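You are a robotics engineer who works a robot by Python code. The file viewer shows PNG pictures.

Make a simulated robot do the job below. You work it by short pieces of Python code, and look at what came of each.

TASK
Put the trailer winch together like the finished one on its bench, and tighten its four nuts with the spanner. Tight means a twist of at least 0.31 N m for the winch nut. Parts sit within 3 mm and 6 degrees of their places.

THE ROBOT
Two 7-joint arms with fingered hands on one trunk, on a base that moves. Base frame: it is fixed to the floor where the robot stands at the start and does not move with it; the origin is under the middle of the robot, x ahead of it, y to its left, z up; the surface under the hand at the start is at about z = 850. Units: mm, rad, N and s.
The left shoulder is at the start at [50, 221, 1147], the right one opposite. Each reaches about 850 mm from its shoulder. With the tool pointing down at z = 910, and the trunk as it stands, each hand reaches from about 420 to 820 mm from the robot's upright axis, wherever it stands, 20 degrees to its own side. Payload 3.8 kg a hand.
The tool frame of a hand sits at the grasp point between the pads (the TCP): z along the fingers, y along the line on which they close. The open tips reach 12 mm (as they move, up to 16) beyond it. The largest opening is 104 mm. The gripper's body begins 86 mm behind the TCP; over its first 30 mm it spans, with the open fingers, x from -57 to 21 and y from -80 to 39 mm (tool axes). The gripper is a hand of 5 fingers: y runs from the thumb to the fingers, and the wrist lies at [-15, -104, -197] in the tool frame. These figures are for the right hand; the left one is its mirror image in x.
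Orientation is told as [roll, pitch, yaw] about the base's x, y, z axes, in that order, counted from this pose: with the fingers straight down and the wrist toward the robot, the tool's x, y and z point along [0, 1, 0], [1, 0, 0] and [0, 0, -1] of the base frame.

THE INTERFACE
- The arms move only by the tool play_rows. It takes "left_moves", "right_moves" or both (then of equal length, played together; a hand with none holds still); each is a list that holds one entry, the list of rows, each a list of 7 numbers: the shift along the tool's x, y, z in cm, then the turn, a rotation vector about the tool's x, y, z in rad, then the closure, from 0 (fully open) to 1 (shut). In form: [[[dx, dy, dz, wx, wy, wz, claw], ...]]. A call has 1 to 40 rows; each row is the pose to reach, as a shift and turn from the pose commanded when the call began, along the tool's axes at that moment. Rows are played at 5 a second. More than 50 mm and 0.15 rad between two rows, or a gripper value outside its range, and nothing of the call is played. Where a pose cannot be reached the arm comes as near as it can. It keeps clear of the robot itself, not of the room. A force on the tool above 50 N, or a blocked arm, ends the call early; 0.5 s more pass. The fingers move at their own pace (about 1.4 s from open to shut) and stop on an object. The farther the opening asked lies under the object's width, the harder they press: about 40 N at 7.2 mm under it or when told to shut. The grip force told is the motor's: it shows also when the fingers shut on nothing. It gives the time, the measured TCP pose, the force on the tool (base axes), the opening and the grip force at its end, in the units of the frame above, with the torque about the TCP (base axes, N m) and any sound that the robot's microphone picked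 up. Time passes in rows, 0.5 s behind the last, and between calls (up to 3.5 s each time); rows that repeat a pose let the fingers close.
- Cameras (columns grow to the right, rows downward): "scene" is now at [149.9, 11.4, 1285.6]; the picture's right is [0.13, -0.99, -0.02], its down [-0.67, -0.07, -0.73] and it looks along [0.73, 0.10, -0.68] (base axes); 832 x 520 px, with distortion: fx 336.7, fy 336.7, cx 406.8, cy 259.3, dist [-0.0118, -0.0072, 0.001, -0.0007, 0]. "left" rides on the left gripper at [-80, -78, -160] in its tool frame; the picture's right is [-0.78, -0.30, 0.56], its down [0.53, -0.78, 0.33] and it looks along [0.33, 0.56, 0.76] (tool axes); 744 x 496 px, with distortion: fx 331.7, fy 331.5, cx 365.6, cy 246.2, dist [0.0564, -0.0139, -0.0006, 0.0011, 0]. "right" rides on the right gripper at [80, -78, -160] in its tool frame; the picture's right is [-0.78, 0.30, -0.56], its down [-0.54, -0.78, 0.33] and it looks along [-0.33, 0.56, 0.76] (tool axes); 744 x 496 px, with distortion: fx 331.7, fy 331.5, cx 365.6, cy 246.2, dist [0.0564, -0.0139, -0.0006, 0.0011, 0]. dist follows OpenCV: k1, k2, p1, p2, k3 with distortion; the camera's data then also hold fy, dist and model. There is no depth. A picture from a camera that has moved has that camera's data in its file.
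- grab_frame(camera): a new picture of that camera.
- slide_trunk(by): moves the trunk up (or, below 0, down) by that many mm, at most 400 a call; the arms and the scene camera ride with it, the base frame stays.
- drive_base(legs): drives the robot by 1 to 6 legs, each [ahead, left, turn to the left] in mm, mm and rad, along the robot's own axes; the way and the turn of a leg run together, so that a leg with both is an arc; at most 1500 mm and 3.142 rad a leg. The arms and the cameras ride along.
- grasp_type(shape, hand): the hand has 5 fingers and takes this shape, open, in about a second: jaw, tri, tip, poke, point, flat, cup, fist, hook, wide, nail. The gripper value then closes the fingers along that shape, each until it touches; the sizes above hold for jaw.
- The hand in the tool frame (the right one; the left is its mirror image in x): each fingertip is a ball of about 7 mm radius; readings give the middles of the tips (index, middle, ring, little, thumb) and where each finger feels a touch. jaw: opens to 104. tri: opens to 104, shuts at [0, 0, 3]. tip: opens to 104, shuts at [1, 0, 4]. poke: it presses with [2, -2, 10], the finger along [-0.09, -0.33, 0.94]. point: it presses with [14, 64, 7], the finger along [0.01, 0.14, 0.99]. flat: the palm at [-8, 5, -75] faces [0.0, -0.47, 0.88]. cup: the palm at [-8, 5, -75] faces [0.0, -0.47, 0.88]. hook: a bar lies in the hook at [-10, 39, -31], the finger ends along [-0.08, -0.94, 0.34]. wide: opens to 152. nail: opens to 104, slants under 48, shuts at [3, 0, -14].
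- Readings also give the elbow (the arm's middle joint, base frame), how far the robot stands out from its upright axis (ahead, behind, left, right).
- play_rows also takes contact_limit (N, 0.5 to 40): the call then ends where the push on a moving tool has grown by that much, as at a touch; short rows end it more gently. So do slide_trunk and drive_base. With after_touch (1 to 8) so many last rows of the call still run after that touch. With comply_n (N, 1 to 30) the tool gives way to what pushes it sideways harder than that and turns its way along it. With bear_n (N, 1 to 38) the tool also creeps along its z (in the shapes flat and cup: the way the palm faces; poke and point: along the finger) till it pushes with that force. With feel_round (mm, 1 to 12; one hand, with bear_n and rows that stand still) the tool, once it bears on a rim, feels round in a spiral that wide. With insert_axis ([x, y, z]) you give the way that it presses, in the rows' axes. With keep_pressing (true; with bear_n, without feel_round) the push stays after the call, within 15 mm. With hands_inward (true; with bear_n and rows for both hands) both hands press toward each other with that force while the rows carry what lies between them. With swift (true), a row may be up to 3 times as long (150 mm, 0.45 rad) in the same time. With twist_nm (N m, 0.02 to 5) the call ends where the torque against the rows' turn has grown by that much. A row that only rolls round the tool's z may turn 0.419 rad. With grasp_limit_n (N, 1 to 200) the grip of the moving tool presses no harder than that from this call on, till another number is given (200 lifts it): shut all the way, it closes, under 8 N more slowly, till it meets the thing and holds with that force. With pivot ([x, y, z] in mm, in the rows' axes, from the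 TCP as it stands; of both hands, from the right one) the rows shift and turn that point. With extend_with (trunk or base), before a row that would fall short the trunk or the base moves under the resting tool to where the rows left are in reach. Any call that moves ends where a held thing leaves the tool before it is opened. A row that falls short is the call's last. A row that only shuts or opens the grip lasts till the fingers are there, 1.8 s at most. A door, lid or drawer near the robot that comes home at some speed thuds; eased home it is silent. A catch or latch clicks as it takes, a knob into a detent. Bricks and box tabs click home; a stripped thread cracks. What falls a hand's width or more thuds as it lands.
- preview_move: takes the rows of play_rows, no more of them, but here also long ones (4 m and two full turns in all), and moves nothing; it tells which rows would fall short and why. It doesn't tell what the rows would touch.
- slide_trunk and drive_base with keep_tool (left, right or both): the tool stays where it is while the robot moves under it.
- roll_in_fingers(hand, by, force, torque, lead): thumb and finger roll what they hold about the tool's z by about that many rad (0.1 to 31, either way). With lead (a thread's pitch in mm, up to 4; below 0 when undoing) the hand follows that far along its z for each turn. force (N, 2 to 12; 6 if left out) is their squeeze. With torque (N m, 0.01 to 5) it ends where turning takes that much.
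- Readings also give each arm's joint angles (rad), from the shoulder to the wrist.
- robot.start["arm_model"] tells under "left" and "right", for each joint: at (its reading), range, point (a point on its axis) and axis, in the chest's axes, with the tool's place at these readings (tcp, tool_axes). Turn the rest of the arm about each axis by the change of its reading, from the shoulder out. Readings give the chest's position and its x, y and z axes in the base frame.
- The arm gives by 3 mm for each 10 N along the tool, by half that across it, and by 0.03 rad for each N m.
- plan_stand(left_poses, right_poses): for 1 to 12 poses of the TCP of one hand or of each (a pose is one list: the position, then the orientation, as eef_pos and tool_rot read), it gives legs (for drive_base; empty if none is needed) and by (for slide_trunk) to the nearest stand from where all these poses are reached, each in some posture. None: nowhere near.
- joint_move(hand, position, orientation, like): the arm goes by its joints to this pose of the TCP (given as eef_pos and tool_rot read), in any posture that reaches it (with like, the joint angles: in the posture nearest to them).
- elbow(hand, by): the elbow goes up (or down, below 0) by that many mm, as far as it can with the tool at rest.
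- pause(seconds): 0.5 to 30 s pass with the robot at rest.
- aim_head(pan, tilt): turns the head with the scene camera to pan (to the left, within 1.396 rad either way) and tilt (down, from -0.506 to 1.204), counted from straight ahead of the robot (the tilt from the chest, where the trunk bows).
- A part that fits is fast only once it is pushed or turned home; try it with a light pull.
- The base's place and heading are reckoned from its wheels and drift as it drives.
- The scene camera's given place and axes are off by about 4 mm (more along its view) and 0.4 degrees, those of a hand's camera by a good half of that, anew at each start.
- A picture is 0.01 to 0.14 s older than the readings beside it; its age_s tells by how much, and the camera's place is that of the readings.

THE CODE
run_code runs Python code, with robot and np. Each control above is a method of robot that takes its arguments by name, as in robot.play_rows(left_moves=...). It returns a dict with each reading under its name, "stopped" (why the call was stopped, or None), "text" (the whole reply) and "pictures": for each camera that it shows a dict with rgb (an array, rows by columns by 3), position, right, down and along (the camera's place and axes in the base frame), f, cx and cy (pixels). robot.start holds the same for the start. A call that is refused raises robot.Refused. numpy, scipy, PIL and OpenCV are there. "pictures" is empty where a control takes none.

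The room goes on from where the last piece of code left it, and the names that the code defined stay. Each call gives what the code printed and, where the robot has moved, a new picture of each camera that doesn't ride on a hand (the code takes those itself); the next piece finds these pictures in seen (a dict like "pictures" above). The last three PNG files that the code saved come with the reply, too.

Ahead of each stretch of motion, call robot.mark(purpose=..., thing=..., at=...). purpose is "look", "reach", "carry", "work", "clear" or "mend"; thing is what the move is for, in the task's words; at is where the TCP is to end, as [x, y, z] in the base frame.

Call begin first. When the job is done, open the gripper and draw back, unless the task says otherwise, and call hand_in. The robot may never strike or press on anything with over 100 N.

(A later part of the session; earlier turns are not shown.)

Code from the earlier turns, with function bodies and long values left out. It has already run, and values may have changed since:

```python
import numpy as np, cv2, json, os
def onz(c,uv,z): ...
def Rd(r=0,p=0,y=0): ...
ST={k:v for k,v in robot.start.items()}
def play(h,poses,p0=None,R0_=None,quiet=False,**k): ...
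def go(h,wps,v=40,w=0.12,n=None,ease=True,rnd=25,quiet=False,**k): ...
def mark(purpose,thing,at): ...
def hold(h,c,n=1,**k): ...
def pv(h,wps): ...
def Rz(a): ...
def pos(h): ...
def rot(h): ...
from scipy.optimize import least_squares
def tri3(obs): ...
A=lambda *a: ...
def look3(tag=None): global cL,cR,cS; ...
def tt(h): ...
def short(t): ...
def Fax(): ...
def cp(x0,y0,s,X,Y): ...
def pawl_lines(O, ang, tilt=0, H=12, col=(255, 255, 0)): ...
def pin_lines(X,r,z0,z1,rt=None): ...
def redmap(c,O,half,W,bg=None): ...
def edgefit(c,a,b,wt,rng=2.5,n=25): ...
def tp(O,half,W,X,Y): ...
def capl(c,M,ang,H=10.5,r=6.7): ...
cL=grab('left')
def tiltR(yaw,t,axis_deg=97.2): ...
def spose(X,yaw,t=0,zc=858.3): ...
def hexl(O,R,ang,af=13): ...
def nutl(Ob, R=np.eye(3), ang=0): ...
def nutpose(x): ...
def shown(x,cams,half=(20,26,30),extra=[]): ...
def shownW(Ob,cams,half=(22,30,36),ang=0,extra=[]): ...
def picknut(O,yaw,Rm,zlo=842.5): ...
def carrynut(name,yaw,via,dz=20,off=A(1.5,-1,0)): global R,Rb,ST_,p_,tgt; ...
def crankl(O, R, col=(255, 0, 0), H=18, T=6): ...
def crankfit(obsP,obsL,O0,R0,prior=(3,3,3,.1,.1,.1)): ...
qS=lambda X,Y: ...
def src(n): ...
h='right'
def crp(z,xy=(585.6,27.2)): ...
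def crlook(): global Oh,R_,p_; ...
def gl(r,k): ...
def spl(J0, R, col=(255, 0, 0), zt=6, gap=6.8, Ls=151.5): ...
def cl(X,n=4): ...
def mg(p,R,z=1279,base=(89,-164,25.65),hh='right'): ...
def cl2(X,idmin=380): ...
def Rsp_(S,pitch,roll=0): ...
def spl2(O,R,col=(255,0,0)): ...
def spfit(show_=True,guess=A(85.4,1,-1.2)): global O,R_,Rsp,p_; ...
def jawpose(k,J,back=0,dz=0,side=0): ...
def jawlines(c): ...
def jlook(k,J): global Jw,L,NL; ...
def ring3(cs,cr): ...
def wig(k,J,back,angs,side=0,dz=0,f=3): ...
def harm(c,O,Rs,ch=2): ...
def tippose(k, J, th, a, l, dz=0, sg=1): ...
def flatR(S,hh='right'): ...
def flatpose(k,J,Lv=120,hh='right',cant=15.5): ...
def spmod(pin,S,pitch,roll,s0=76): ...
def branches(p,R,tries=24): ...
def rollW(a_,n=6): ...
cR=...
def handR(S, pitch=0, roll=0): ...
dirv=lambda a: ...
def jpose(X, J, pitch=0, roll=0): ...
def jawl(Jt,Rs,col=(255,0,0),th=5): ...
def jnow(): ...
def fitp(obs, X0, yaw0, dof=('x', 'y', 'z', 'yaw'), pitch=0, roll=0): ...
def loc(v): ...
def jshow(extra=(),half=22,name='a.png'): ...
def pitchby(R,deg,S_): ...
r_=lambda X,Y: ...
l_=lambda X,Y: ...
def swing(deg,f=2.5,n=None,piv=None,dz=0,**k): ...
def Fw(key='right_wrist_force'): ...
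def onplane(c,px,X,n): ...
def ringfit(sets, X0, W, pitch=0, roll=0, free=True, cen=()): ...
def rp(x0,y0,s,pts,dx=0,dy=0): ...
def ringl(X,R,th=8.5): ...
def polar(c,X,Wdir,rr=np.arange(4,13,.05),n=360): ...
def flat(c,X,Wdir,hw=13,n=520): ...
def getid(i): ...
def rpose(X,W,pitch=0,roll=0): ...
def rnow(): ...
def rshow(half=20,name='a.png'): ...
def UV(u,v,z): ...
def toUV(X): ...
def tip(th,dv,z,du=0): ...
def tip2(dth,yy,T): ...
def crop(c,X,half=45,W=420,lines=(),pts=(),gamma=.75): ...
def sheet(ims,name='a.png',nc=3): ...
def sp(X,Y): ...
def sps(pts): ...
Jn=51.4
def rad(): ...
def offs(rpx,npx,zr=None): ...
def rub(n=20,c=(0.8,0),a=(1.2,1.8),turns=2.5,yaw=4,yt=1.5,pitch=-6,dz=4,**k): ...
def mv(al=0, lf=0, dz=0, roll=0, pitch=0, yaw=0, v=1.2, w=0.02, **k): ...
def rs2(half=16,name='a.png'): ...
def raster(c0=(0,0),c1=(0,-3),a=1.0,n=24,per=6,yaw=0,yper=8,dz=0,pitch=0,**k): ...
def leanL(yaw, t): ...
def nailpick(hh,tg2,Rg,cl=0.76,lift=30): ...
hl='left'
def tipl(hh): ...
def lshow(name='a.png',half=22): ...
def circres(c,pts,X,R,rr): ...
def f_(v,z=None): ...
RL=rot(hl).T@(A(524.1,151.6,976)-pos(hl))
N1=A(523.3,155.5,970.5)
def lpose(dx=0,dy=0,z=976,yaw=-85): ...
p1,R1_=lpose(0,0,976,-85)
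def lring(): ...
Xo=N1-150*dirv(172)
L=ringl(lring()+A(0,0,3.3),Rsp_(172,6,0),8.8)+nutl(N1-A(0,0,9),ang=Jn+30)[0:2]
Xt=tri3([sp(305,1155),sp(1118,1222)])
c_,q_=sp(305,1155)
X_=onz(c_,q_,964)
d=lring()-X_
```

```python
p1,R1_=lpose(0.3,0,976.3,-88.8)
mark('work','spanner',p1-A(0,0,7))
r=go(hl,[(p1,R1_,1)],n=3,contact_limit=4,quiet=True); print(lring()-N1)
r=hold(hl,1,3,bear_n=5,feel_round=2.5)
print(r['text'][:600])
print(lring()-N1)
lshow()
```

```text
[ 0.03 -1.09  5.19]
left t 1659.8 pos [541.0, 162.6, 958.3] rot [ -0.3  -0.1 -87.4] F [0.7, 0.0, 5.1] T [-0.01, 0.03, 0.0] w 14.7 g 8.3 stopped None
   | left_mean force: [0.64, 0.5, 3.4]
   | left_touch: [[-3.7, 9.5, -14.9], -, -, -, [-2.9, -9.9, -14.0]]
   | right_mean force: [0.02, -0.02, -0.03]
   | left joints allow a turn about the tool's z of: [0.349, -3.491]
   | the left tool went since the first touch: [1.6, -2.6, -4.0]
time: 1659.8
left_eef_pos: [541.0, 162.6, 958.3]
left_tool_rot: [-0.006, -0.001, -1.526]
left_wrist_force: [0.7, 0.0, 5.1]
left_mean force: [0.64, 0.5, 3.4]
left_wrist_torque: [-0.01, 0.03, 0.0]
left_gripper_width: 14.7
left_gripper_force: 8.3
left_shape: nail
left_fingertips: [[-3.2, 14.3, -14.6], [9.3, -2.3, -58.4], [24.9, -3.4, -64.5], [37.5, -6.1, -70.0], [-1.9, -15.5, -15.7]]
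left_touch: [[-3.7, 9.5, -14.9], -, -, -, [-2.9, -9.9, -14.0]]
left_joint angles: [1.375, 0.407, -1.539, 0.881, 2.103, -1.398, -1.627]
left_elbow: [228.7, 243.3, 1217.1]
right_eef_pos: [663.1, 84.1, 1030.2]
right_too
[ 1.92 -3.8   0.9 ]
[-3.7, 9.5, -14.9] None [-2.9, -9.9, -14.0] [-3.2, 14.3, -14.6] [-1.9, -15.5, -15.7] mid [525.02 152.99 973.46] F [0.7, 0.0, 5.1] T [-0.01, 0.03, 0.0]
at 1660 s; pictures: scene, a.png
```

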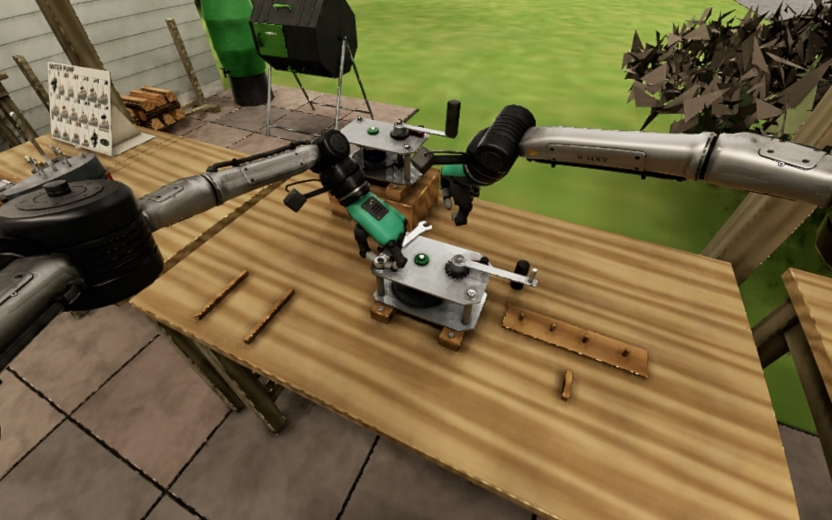

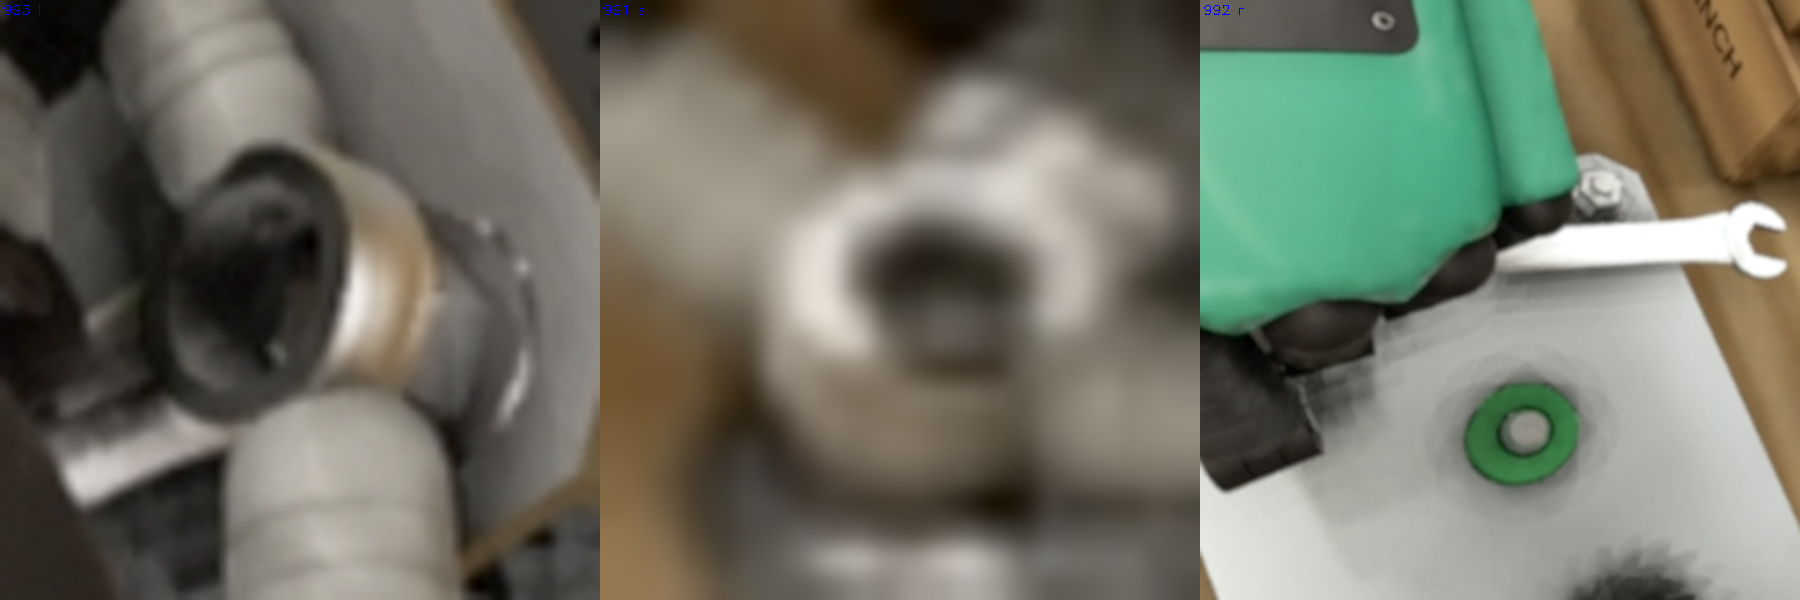

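```python
def lmid(): return np.mean(tipl(hl),0)
p=pos(hl); R=rot(hl)
mark('work','spanner',p+A(-1.5,9,0))
for i in range(4):
    p=pos(hl); q=p+A(-0.4,2.2,0.5 if i==0 else 0)
    r=play(hl,[((p+q)/2,R,1),(q,R,1),(q,R,1),(q,R,1)],quiet=True)
    print(np.round(lmid()-N1,2),ST['left_mean force'],ST['left_wrist_torque'],tt(hl),r['stopped'])
    if np.hypot(*ST['left_mean force'][:2])>5: break
lshow()
```

```text
[ 2.1  -2.29  3.91] [0.85, -1.83, 3.43] [-0.02, 0.04, 0.0] [-2.7, 10.8, -14.8] None [-3.0, -9.7, -15.4] None
[ 1.45 -0.62  3.76] [0.57, -3.7, 2.63] [0.02, 0.04, -0.01] [-2.2, 10.4, -14.7] None [-2.8, -8.7, -15.3] None
[ 1.15 -0.12  3.56] [0.95, -4.55, 3.29] [0.05, 0.03, -0.03] [-2.0, 11.2, -14.1] None [-3.0, -8.2, -15.6] None
[ 1.09 -1.72  2.99] [0.74, -7.62, 3.24] [0.05, 0.03, 0.02] [-2.6, 12.7, -14.1] None [-3.2, -6.7, -16.2] None
[-2.6, 12.7, -14.1] None [-3.2, -6.7, -16.2] [-2.6, 15.8, -13.9] [-3.1, -12.9, -15.3] mid [524.39 153.78 973.49] F [1.5, -9.2, 3.0] T [0.05, 0.03, 0.02]
at 1664 s; pictures: scene, a.png
```

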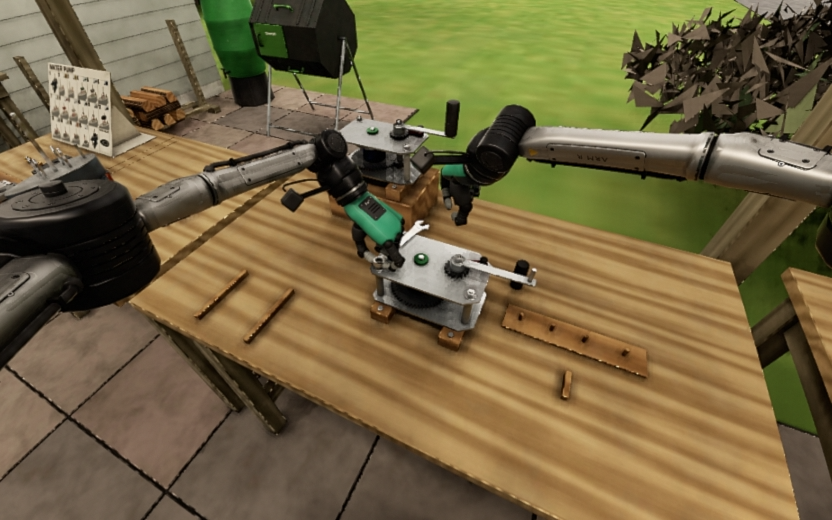

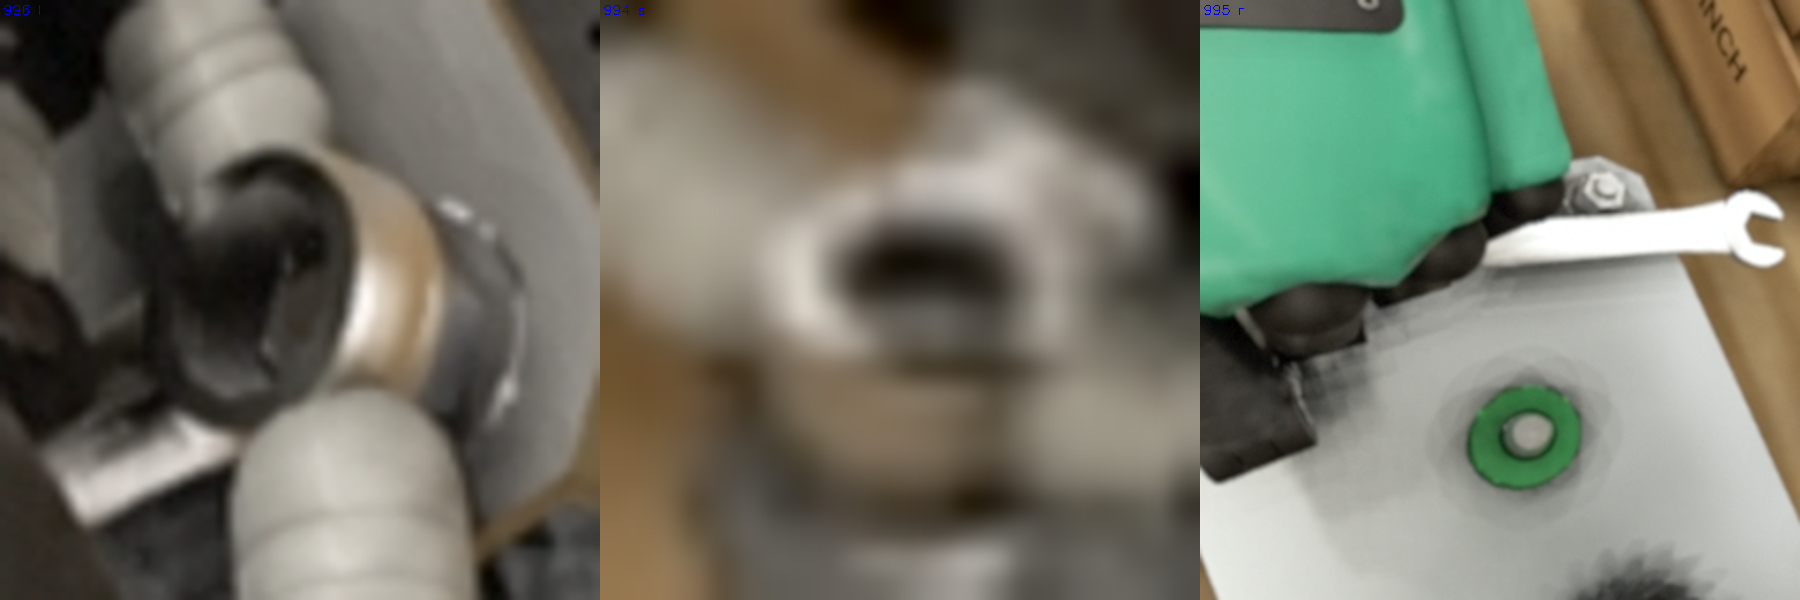

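```python
def lturn(da,dy=0,dx=0,dz=0,n=3,still=2,**k):
    p=pos(hl); R=rot(hl); c=lmid(); rows=[]
    for i in range(n):
        f=(i+1)/n; Z=Rz(np.radians(da*f)); rows.append((c+Z@(p-c)+f*A(dx,dy,dz),Z@R,1))
    r=play(hl,rows+[rows[-1]]*still,quiet=True,**k)
    print('yaw %.1f'%yawof(hl),np.round(lmid()-N1,2),ST.get('left_mean force'),ST['left_wrist_torque'],tt(hl),r['stopped'])
def yawof(hh): R=rot(hh); return np.degrees(np.arctan2(R[1,1],R[0,1]))
mark('work','spanner',pos(hl)-A(0,0,6))
lturn(-5,dy=-1.8)
lturn(-5)
lshow()
```

```text
yaw -93.0 [ 1.25 -1.6   3.05] [1.32, -4.56, 2.54] [0.02, 0.05, 0.03] [-3.4, 10.9, -14.7] None [-3.0, -8.1, -16.5] None
yaw -97.9 [ 1.15 -0.33  3.61] [1.95, -3.58, 2.44] [0.01, 0.09, 0.03] [-3.2, 11.9, -13.8] None [-2.8, -8.3, -15.3] None
[-3.2, 11.9, -13.8] None [-2.8, -8.3, -15.3] [-2.6, 15.2, -13.8] [-2.8, -13.9, -16.6] mid [524.45 155.17 974.11] F [2.7, -4.4, 1.8] T [0.01, 0.09, 0.03]
at 1666 s; pictures: scene, a.png
```

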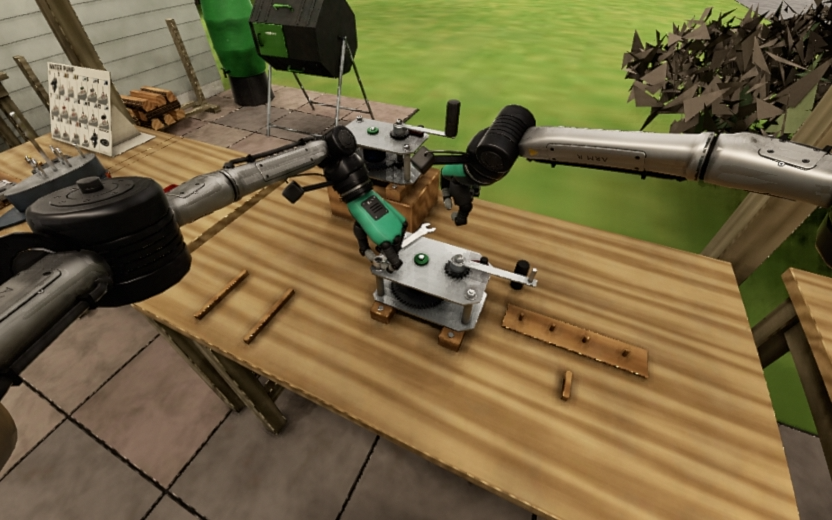

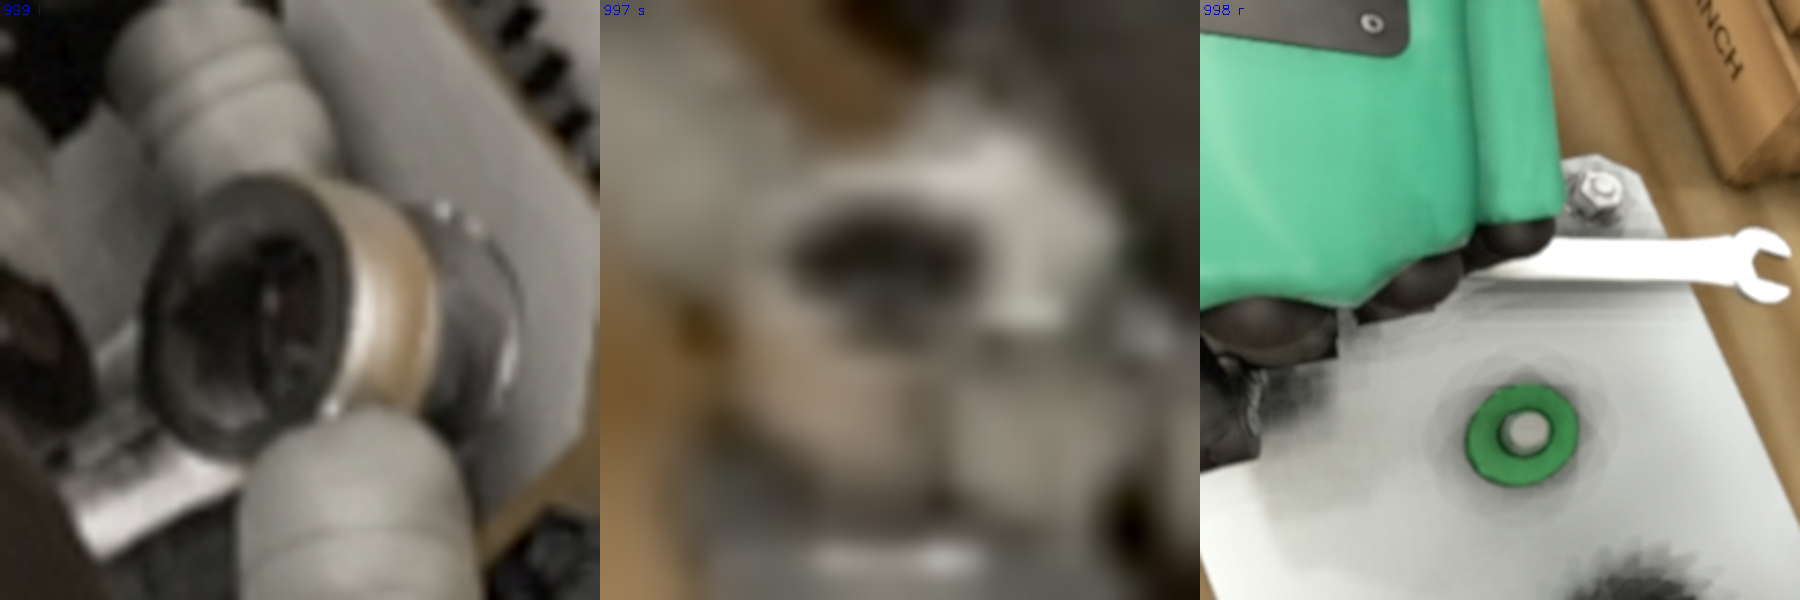

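```python
Xo=N1-150*dirv(170)
sheet([crop(cL,N1+A(0,0,4),18,900,gamma=0.55),crop(cR,Xo,50,900)],'a.png',2)
```

```text
at 1666 s; pictures: a.png
```

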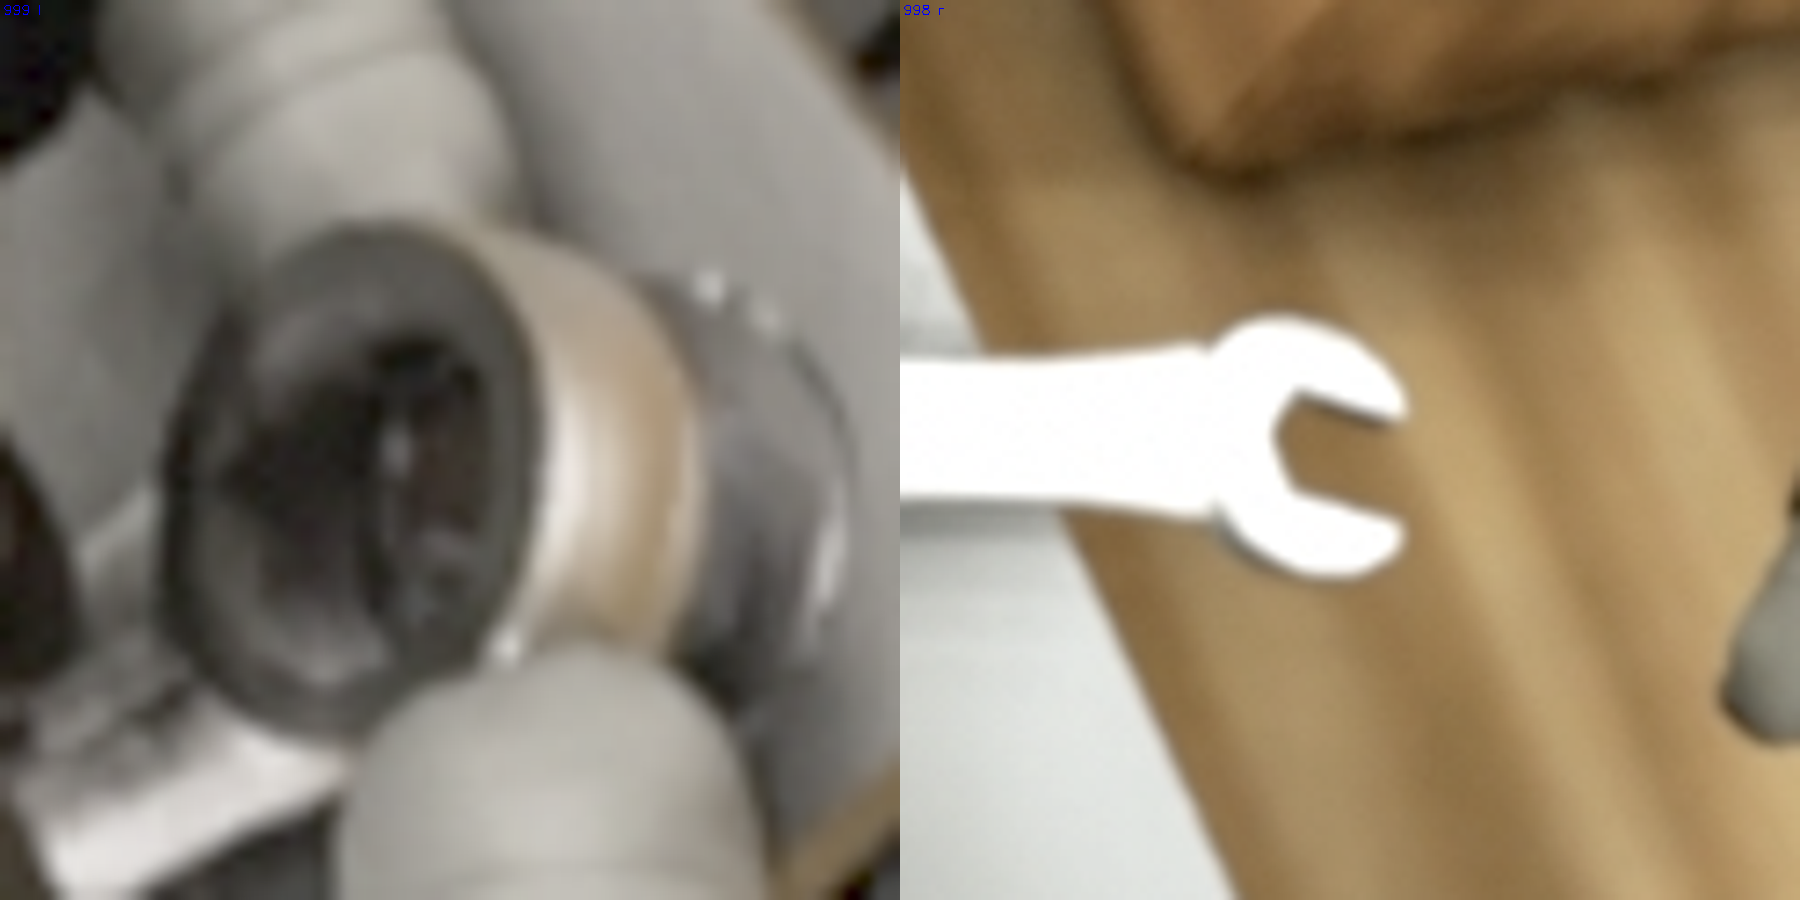

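```python
def lfit(top,bot,fl,W):
    top=sps(top); bot=sps(bot); fl=sps(fl)
    s2=least_squares(lambda v:circres(*fl,A(v[0],v[1],962.5),np.eye(3),10.5),N1[:2]); 
    m=lmid()
    def f_(v):
        X=v[:3]; R=Rsp_(W,v[3],v[4]); M=X-4.4*R[:,2]
        return np.array(circres(*top,X,R,v[6])+circres(*bot,X-v[5]*R[:,2],R,v[6])+[0.3*(v[5]-8.8),0.6*(v[6]-10.2),0.5*(M-m)@rot(hl)[:,1]])
    s=least_squares(f_,[523,155,979,5,0,8.8,10.2]); v=s.x; B=v[:3]-v[5]*Rsp_(W,v[3],v[4])[:,2]
    print('flange',np.round(s2.x,1),'ring top',np.round(v[:3],1),'bottom-nut',np.round(B-A(*s2.x,970.5),1),'pitch,roll',np.round(v[3:5],1),'th,r',np.round(v[5:],1),'rms',round(np.sqrt((s.fun**2).mean()),2))
c_,q_=sp(1275,437); X_=onz(c_,q_,962); d=N1-X_; print(X_,np.degrees(np.arctan2(d[1],d[0])),np.linalg.norm(d[:2]))
lfit([(380,222),(450,243),(505,295),(540,380),(547,480),(530,580),(330,738),(250,722),(185,660),(160,570),(168,470),(200,360),(300,242)],[(600,258),(660,320),(700,410),(708,510),(685,620)],[(800,352),(845,430),(852,510),(835,610),(715,280)],170)
```

```text
[666.91 135.85 962.  ] 172.20805986402704 144.94451421458447
flange [523.3 155.5] ring top [526.2 155.1 978.5] bottom-nut [ 1.5 -0.5 -1.7] pitch,roll [7.9 2.4] th,r [ 9.7 10.1] rms 0.35
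at 1666 s; pictures: none, as the robot has not moved
```

```python
lturn(-6,dx=0.3,dy=-0.3)
lturn(-6)
lshow()
c_=cR; sheet([crop(cL,N1+A(0,0,4),18,900,gamma=0.55),crop(cR,Xo,50,900)],'b.png',2)
```

```text
yaw -103.9 [ 1.4  -0.41  3.19] [1.74, -3.04, 3.13] [0.02, 0.01, 0.04] [-3.5, 10.7, -11.5] None [-2.9, -7.7, -16.0] None
yaw -109.9 [1.01 1.6  3.5 ] [0.63, -3.01, 2.73] [0.02, 0.01, 0.04] [-2.0, 9.0, -10.6] None [-3.1, -7.8, -15.3] None
[-2.0, 9.0, -10.6] None [-3.1, -7.8, -15.3] [-2.6, 15.2, -13.8] [-2.8, -13.9, -16.6] mid [524.31 157.1  974.  ] F [-0.2, -4.0, 2.4] T [0.02, 0.01, 0.04]
at 1668 s; pictures: scene, a.png, b.png
```

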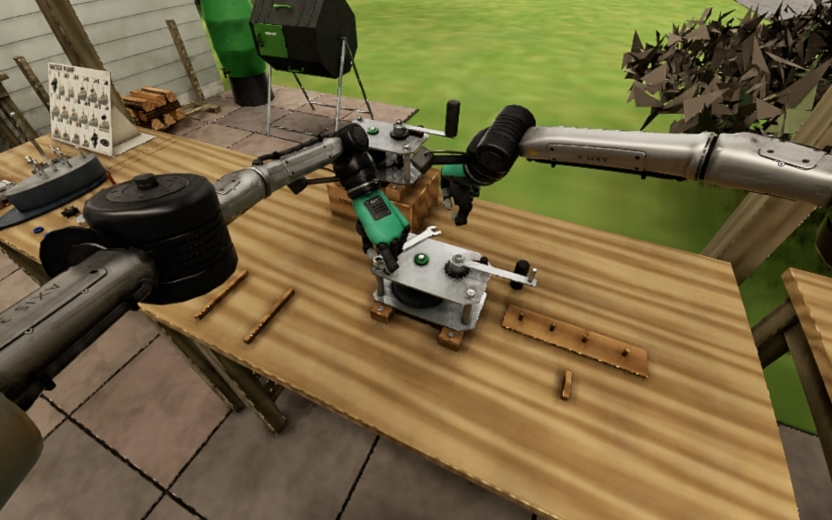

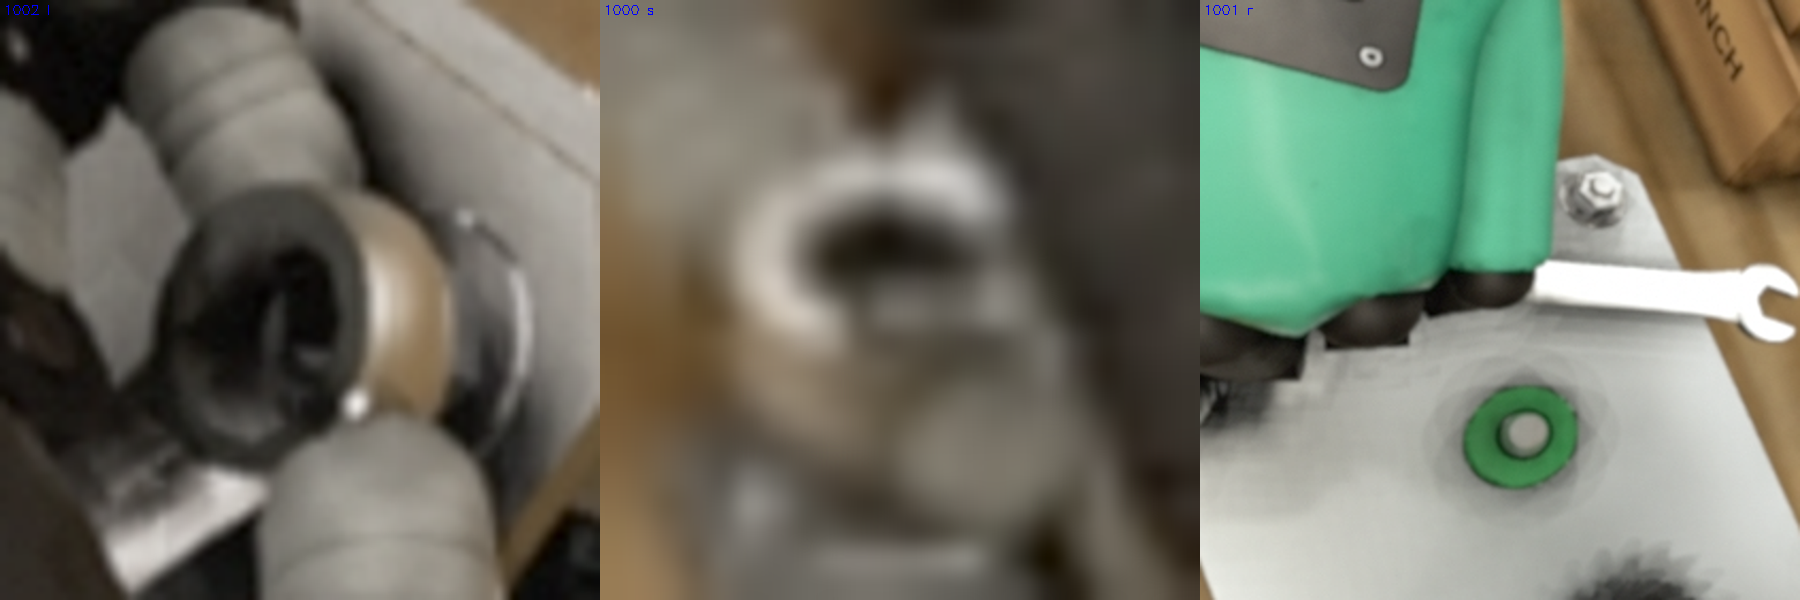

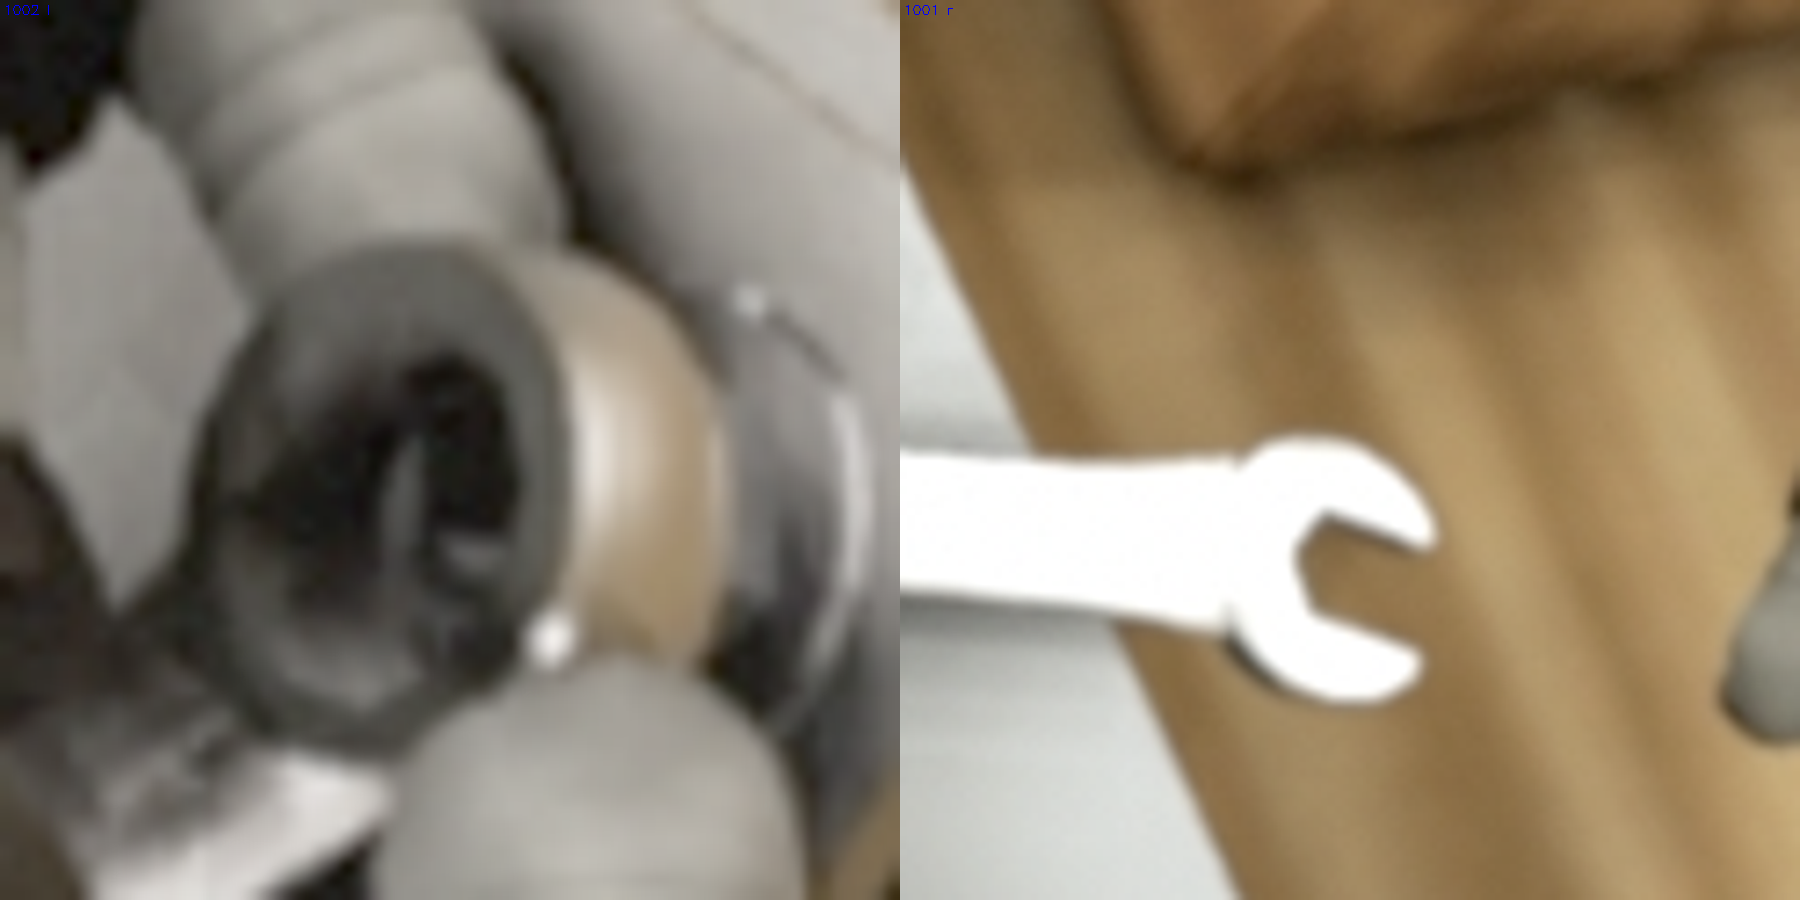

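```python
Xo=N1-150*dirv(166)+A(0,0,-9)
sheet([crop(cR,Xo,30,800),crop(cS,Xo,40,800)],'b.png',2)
```

```text
at 1668 s; pictures: b.png
```

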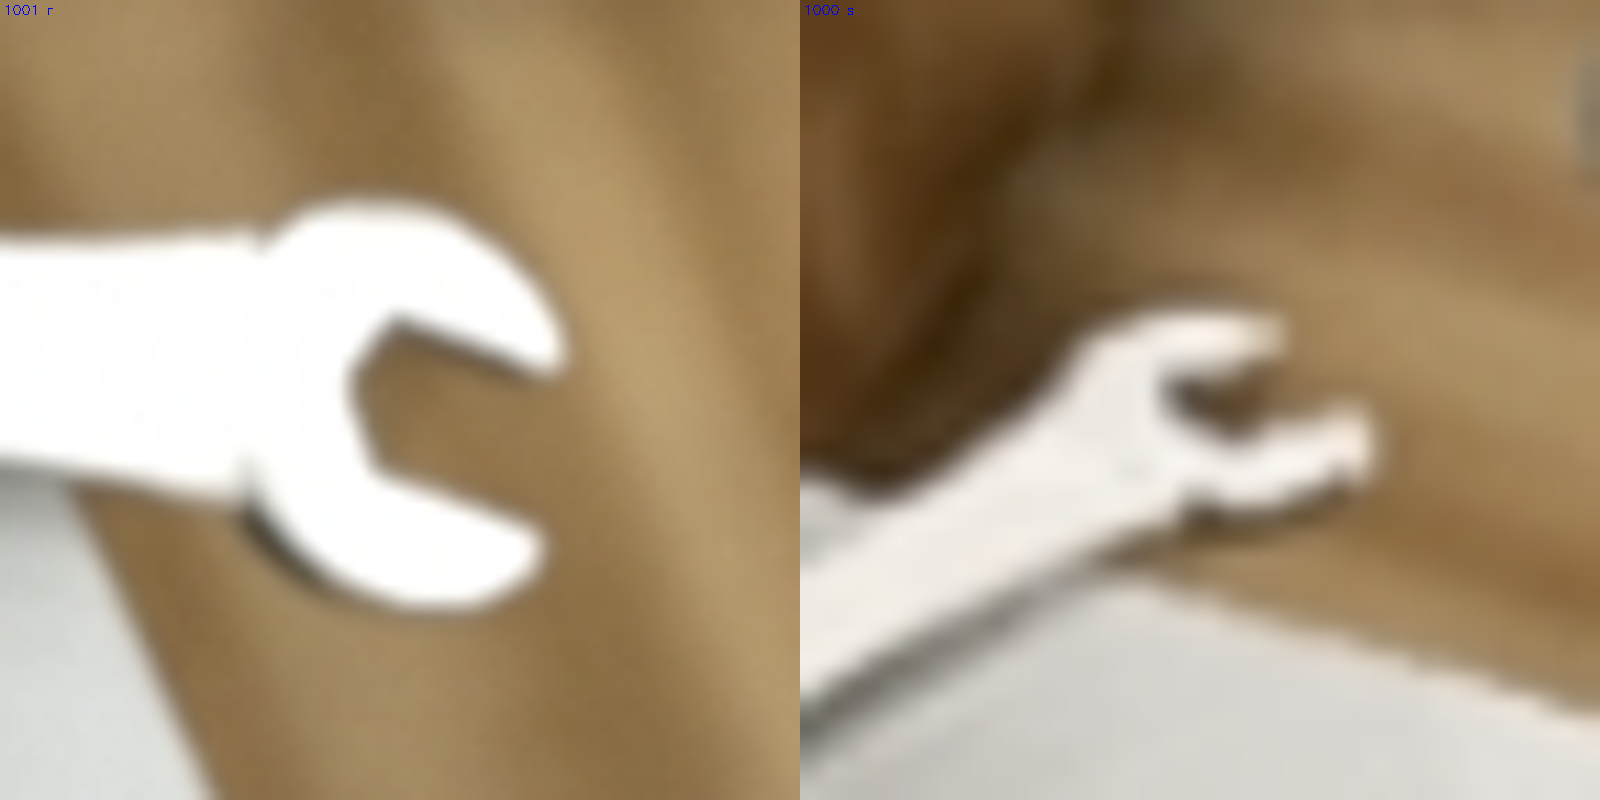

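```python
for n_,q in (('throat',(350,385)),('top',(385,200)),('bot',(420,608)),('tip1',(560,372)),('tip2',(540,535)),('in1',(398,315)),('in2',(378,470)),('edge',(140,650))):
    c_,q_=sp(*q); X_=onz(c_,q_,964 if n_!='edge' else 961.5); print(n_,np.round(X_,1),np.round(toUV(X_),1))
print(tri3([sp(350,385),sp(1185,415)]),tri3([sp(560,372),sp(1283,338)]),tri3([sp(540,540),sp(1362,415)]))
```

```text
throat [663.2 121.3 964. ] [ 88.4  12.8 964. ]
top [670.8 134.2 964. ] [ 97.6  24.7 964. ]
bot [662.9 104.5 964. ] [ 86.   -3.8 964. ]
tip1 [680.3 118.9 964. ] [105.    8.3 964. ]
tip2 [674.1 107.4 964. ] [ 97.5  -2.3 964. ]
in1 [668.8 125.6 964. ] [ 94.5  16.4 964. ]
in2 [663.2 114.8 964. ] [ 87.6   6.4 964. ]
edge [643.1 107.  961.5] [ 66.7   1.2 961.5]
(array([661.05, 120.33, 967.93]), [0.1, 0.1]) (array([678.62, 118.5 , 966.35]), [0.2, 0.2]) (array([673.24, 106.88, 965.23]), [0.0, 0.0])
at 1668 s; pictures: none, as the robot has not moved
```

```python
PR=A(2.5,-1.2,-14.2)
Xh=A(666.3,119.5,963.3); Rg=Rd(0,0,60); tg=Xh-Rg@PR
print(np.round(tg,1)); print(short(pv(h,[(tg+A(0,0,30),Rg),(tg,Rg)])))
mark('reach','spanner',tg)
r=go(h,[(tg+A(0,-4,45),Rd(0,0,57),0.62),(tg+A(0,0,14),Rg,0.62)],v=16,w=0.08)
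look3()
def ballc(hh): return [(np.array([t+7*dirv(a) for a in range(0,361,20)]),(0,255,0)) for t in tipl(hh)]
sheet([crop(cR,Xh+A(0,0,5),45,800),crop(cS,Xh+A(0,0,5),60,800)],'b.png',2)
print(tipl(h),ST['left_wrist_force'])
```

```text
[669.1 119.3 949.1]
every row is in reach
right t 1670.1 pos [684.0, 131.7, 961.5] rot [-0.1  0.  60.7] F [0.8, 0.2, -0.2] T [0.03, 0.03, 0.0] w 39.9 g 0.0 stopped None
   | left_touch: [[-3.3, 10.2, -11.7], -, -, -, [-3.0, -9.5, -15.9]]
   | right joints allow a turn about the tool's z of: [1.222, 0.0]
[array([681.86, 142.95, 975.4 ]), array([654.21,  96.21, 976.6 ])] [1.2, -3.8, 2.5]
at 1670 s; pictures: scene, b.png
```

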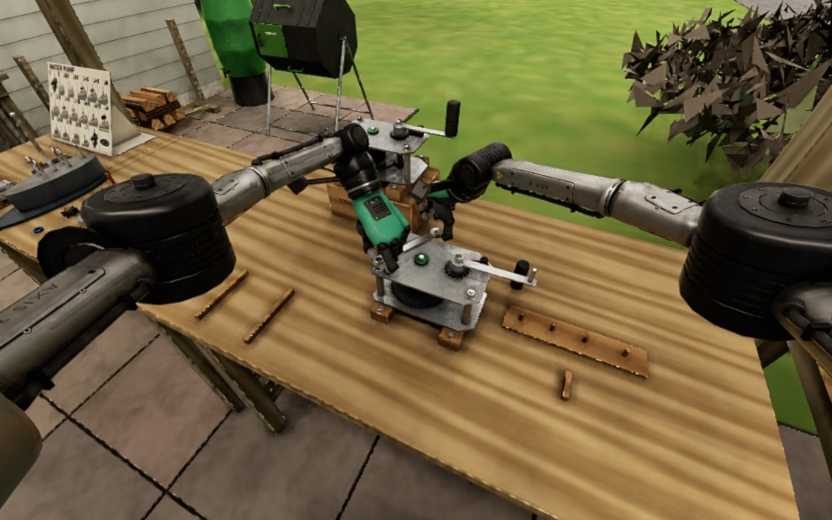

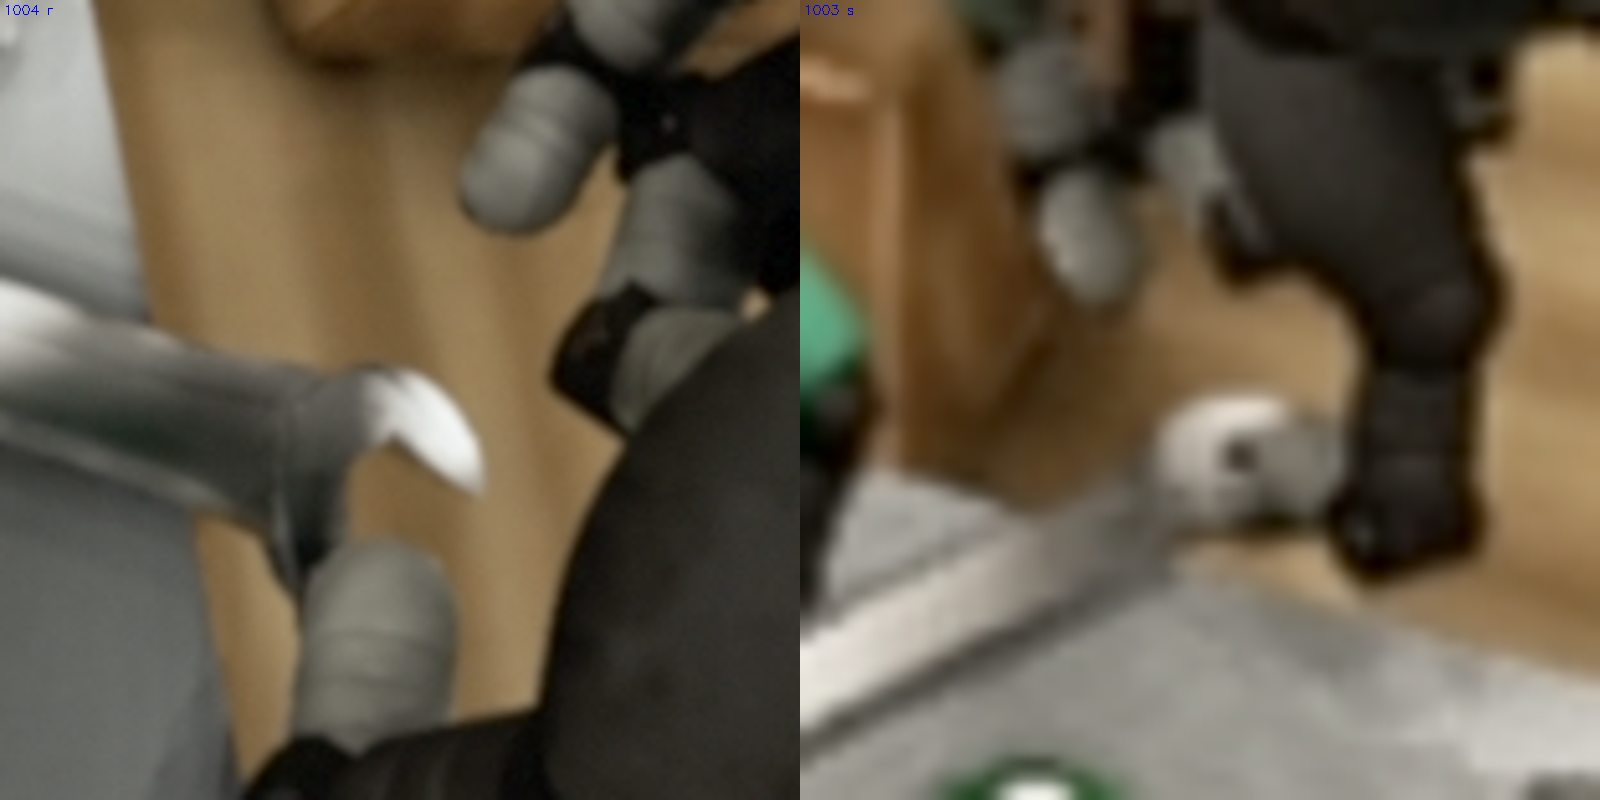

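```python
for n_,q in (('throat',(348,468)),('top',(385,367)),('tip1',(483,490)),('in1',(395,438))):
    c_,q_=sp(*q); print(n_,np.round(onz(c_,q_,965),1))
Rg=Rd(0,0,59); tg=A(666,119.8,963.2)-Rg@PR
r=go(h,[(tg,Rg,0.62)],v=4,contact_limit=3,quiet=True); print(r['stopped'],np.mean(tipl(h),0))
if not r['stopped']:
    r=play(h,[(tg,Rg,0.68),(tg,Rg,0.72),(tg,Rg,1),(tg,Rg,1)],grasp_limit_n=7)
print(ST['right_fingertips'],np.mean(tipl(h),0))
look3()
sheet([crop(cR,Xh,35,600),crop(cS,Xh,60,600),crop(cL,N1+A(0,0,4),22,600)],'b.png',3)
```

```text
throat [660.1 113.7 965. ]
top [666.5 124.6 965. ]
tip1 [677.8 110.4 965. ]
in1 [666.7 116.7 965. ]
stopped in row 5 (right hand): the force on the tool changed by as much as was asked; the commanded pose now lies on the row's line, as far along as the tool got [666.03 118.83 971.3 ]
[[1.5, 26.2, -13.9], [-8.5, -4.2, -47.7], [-24.3, -7.3, -55.4], [-35.7, -7.7, -61.6], [1.2, -27.9, -15.1]] [666.03 118.83 971.3 ]
at 1672 s; pictures: scene, b.png
```

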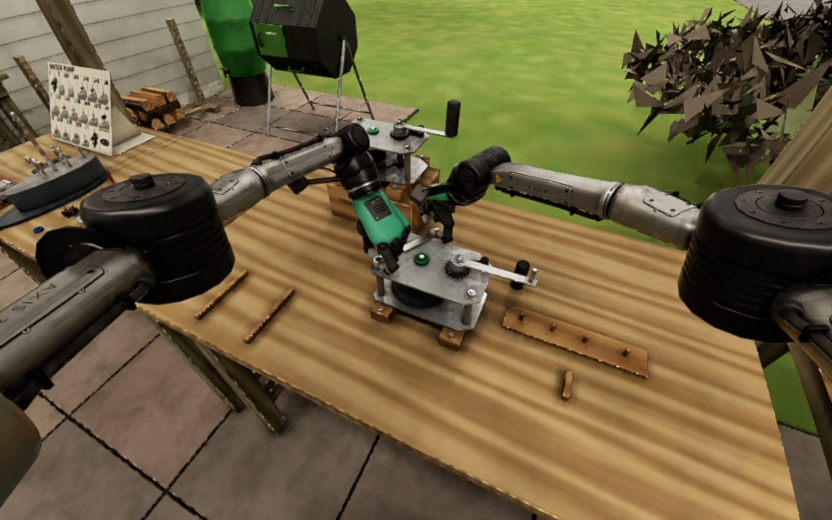

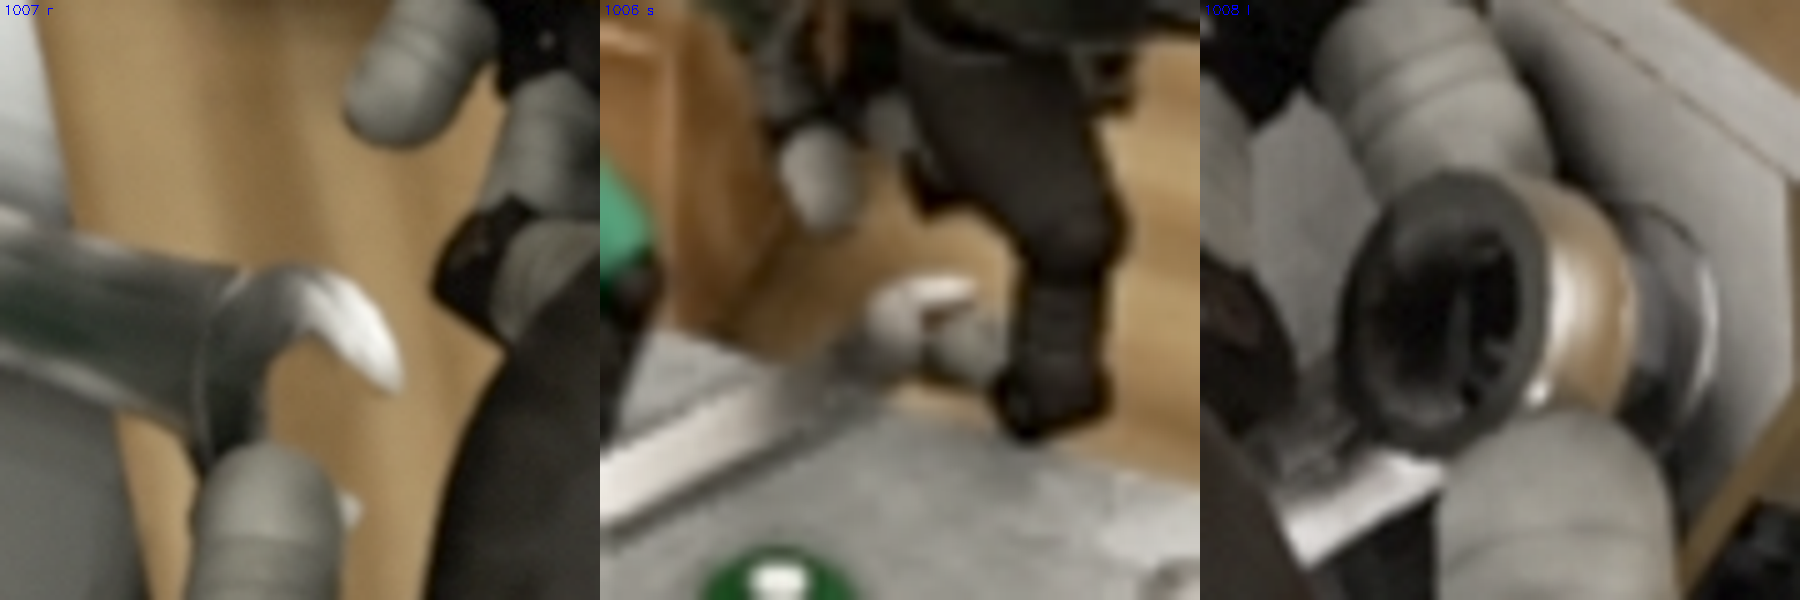

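```python
o={}
for n_,q in (('throat',(265,380)),('top',(305,263)),('tip1',(402,392)),('in1',(310,335)),('tip2',(358,510))):
    c_,q_=sp(*q); o[n_]=onz(c_,q_,965); print(n_,np.round(o[n_],1))
print(tt(h),ST['right_wrist_force'],tipl(h))
```

```text
throat [658.2 111.1 965. ]
top [665.6 123.8 965. ]
tip1 [676.6 108.7 965. ]
in1 [664.9 115.6 965. ]
tip2 [668.1  96.5 965. ]
None None [0.5, -23.0, -7.8] [1.0, -0.7, 1.4] [array([679.67, 142.19, 970.67]), array([652.39,  95.47, 971.93])]
at 1672 s; pictures: none, as the robot has not moved
```

```python
Xh=A(663.2,108.3,965.0); Rg=Rd(0,0,59); tg=Xh-Rg@PR
p=pos(h)
r=go(h,[(p+A(-0.5,-2,3),Rg,0.62),(tg+A(0,0,7),Rg,0.64),(tg+A(0,0,3),Rg,0.66)],v=4,rnd=1,contact_limit=3,quiet=True); print(r['stopped'],np.mean(tipl(h),0))
if not r['stopped']:
    r=play(h,[(tg+A(0,0,2.5),Rg,0.69),(tg+A(0,0,1),Rg,0.71),(tg,Rg,0.72),(tg,Rg,1),(tg,Rg,1)],grasp_limit_n=7)
print(ST['right_fingertips'],np.mean(tipl(h),0))
look3()
sheet([crop(cR,Xh,35,600),crop(cS,Xh,60,600),crop(cL,N1+A(0,0,4),22,600)],'b.png',3)
```

```text
None [665.43 108.49 968.75]
right t 1675.4 pos [680.2, 120.2, 952.3] rot [-0.1  0.1 59.8] F [0.4, 1.8, 2.1] T [0.04, -0.01, 0.0] w 22.3 g 7.0 stopped None
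   | left_mean force: [1.52, -0.25, 5.22]
   | left_touch: [[-3.8, 9.8, -12.6], -, -, -, [-3.1, -9.1, -17.0]]
   | right_mean force: [-0.35, 1.08, 3.34]
   | right_touch: [[0.1, 12.9, -9.1], -, -, -, [2.7, -16.1, -13.5]]
   | right joints allow a turn about the tool's z of: [1.222, 0.0]
[[3.1, 17.6, -13.8], [-9.1, -3.9, -50.2], [-25.1, -7.9, -58.9], [-35.5, -7.4, -65.0], [2.6, -18.6, -16.8]] [663.37 109.16 967.6 ]
at 1675 s; pictures: scene, b.png
```

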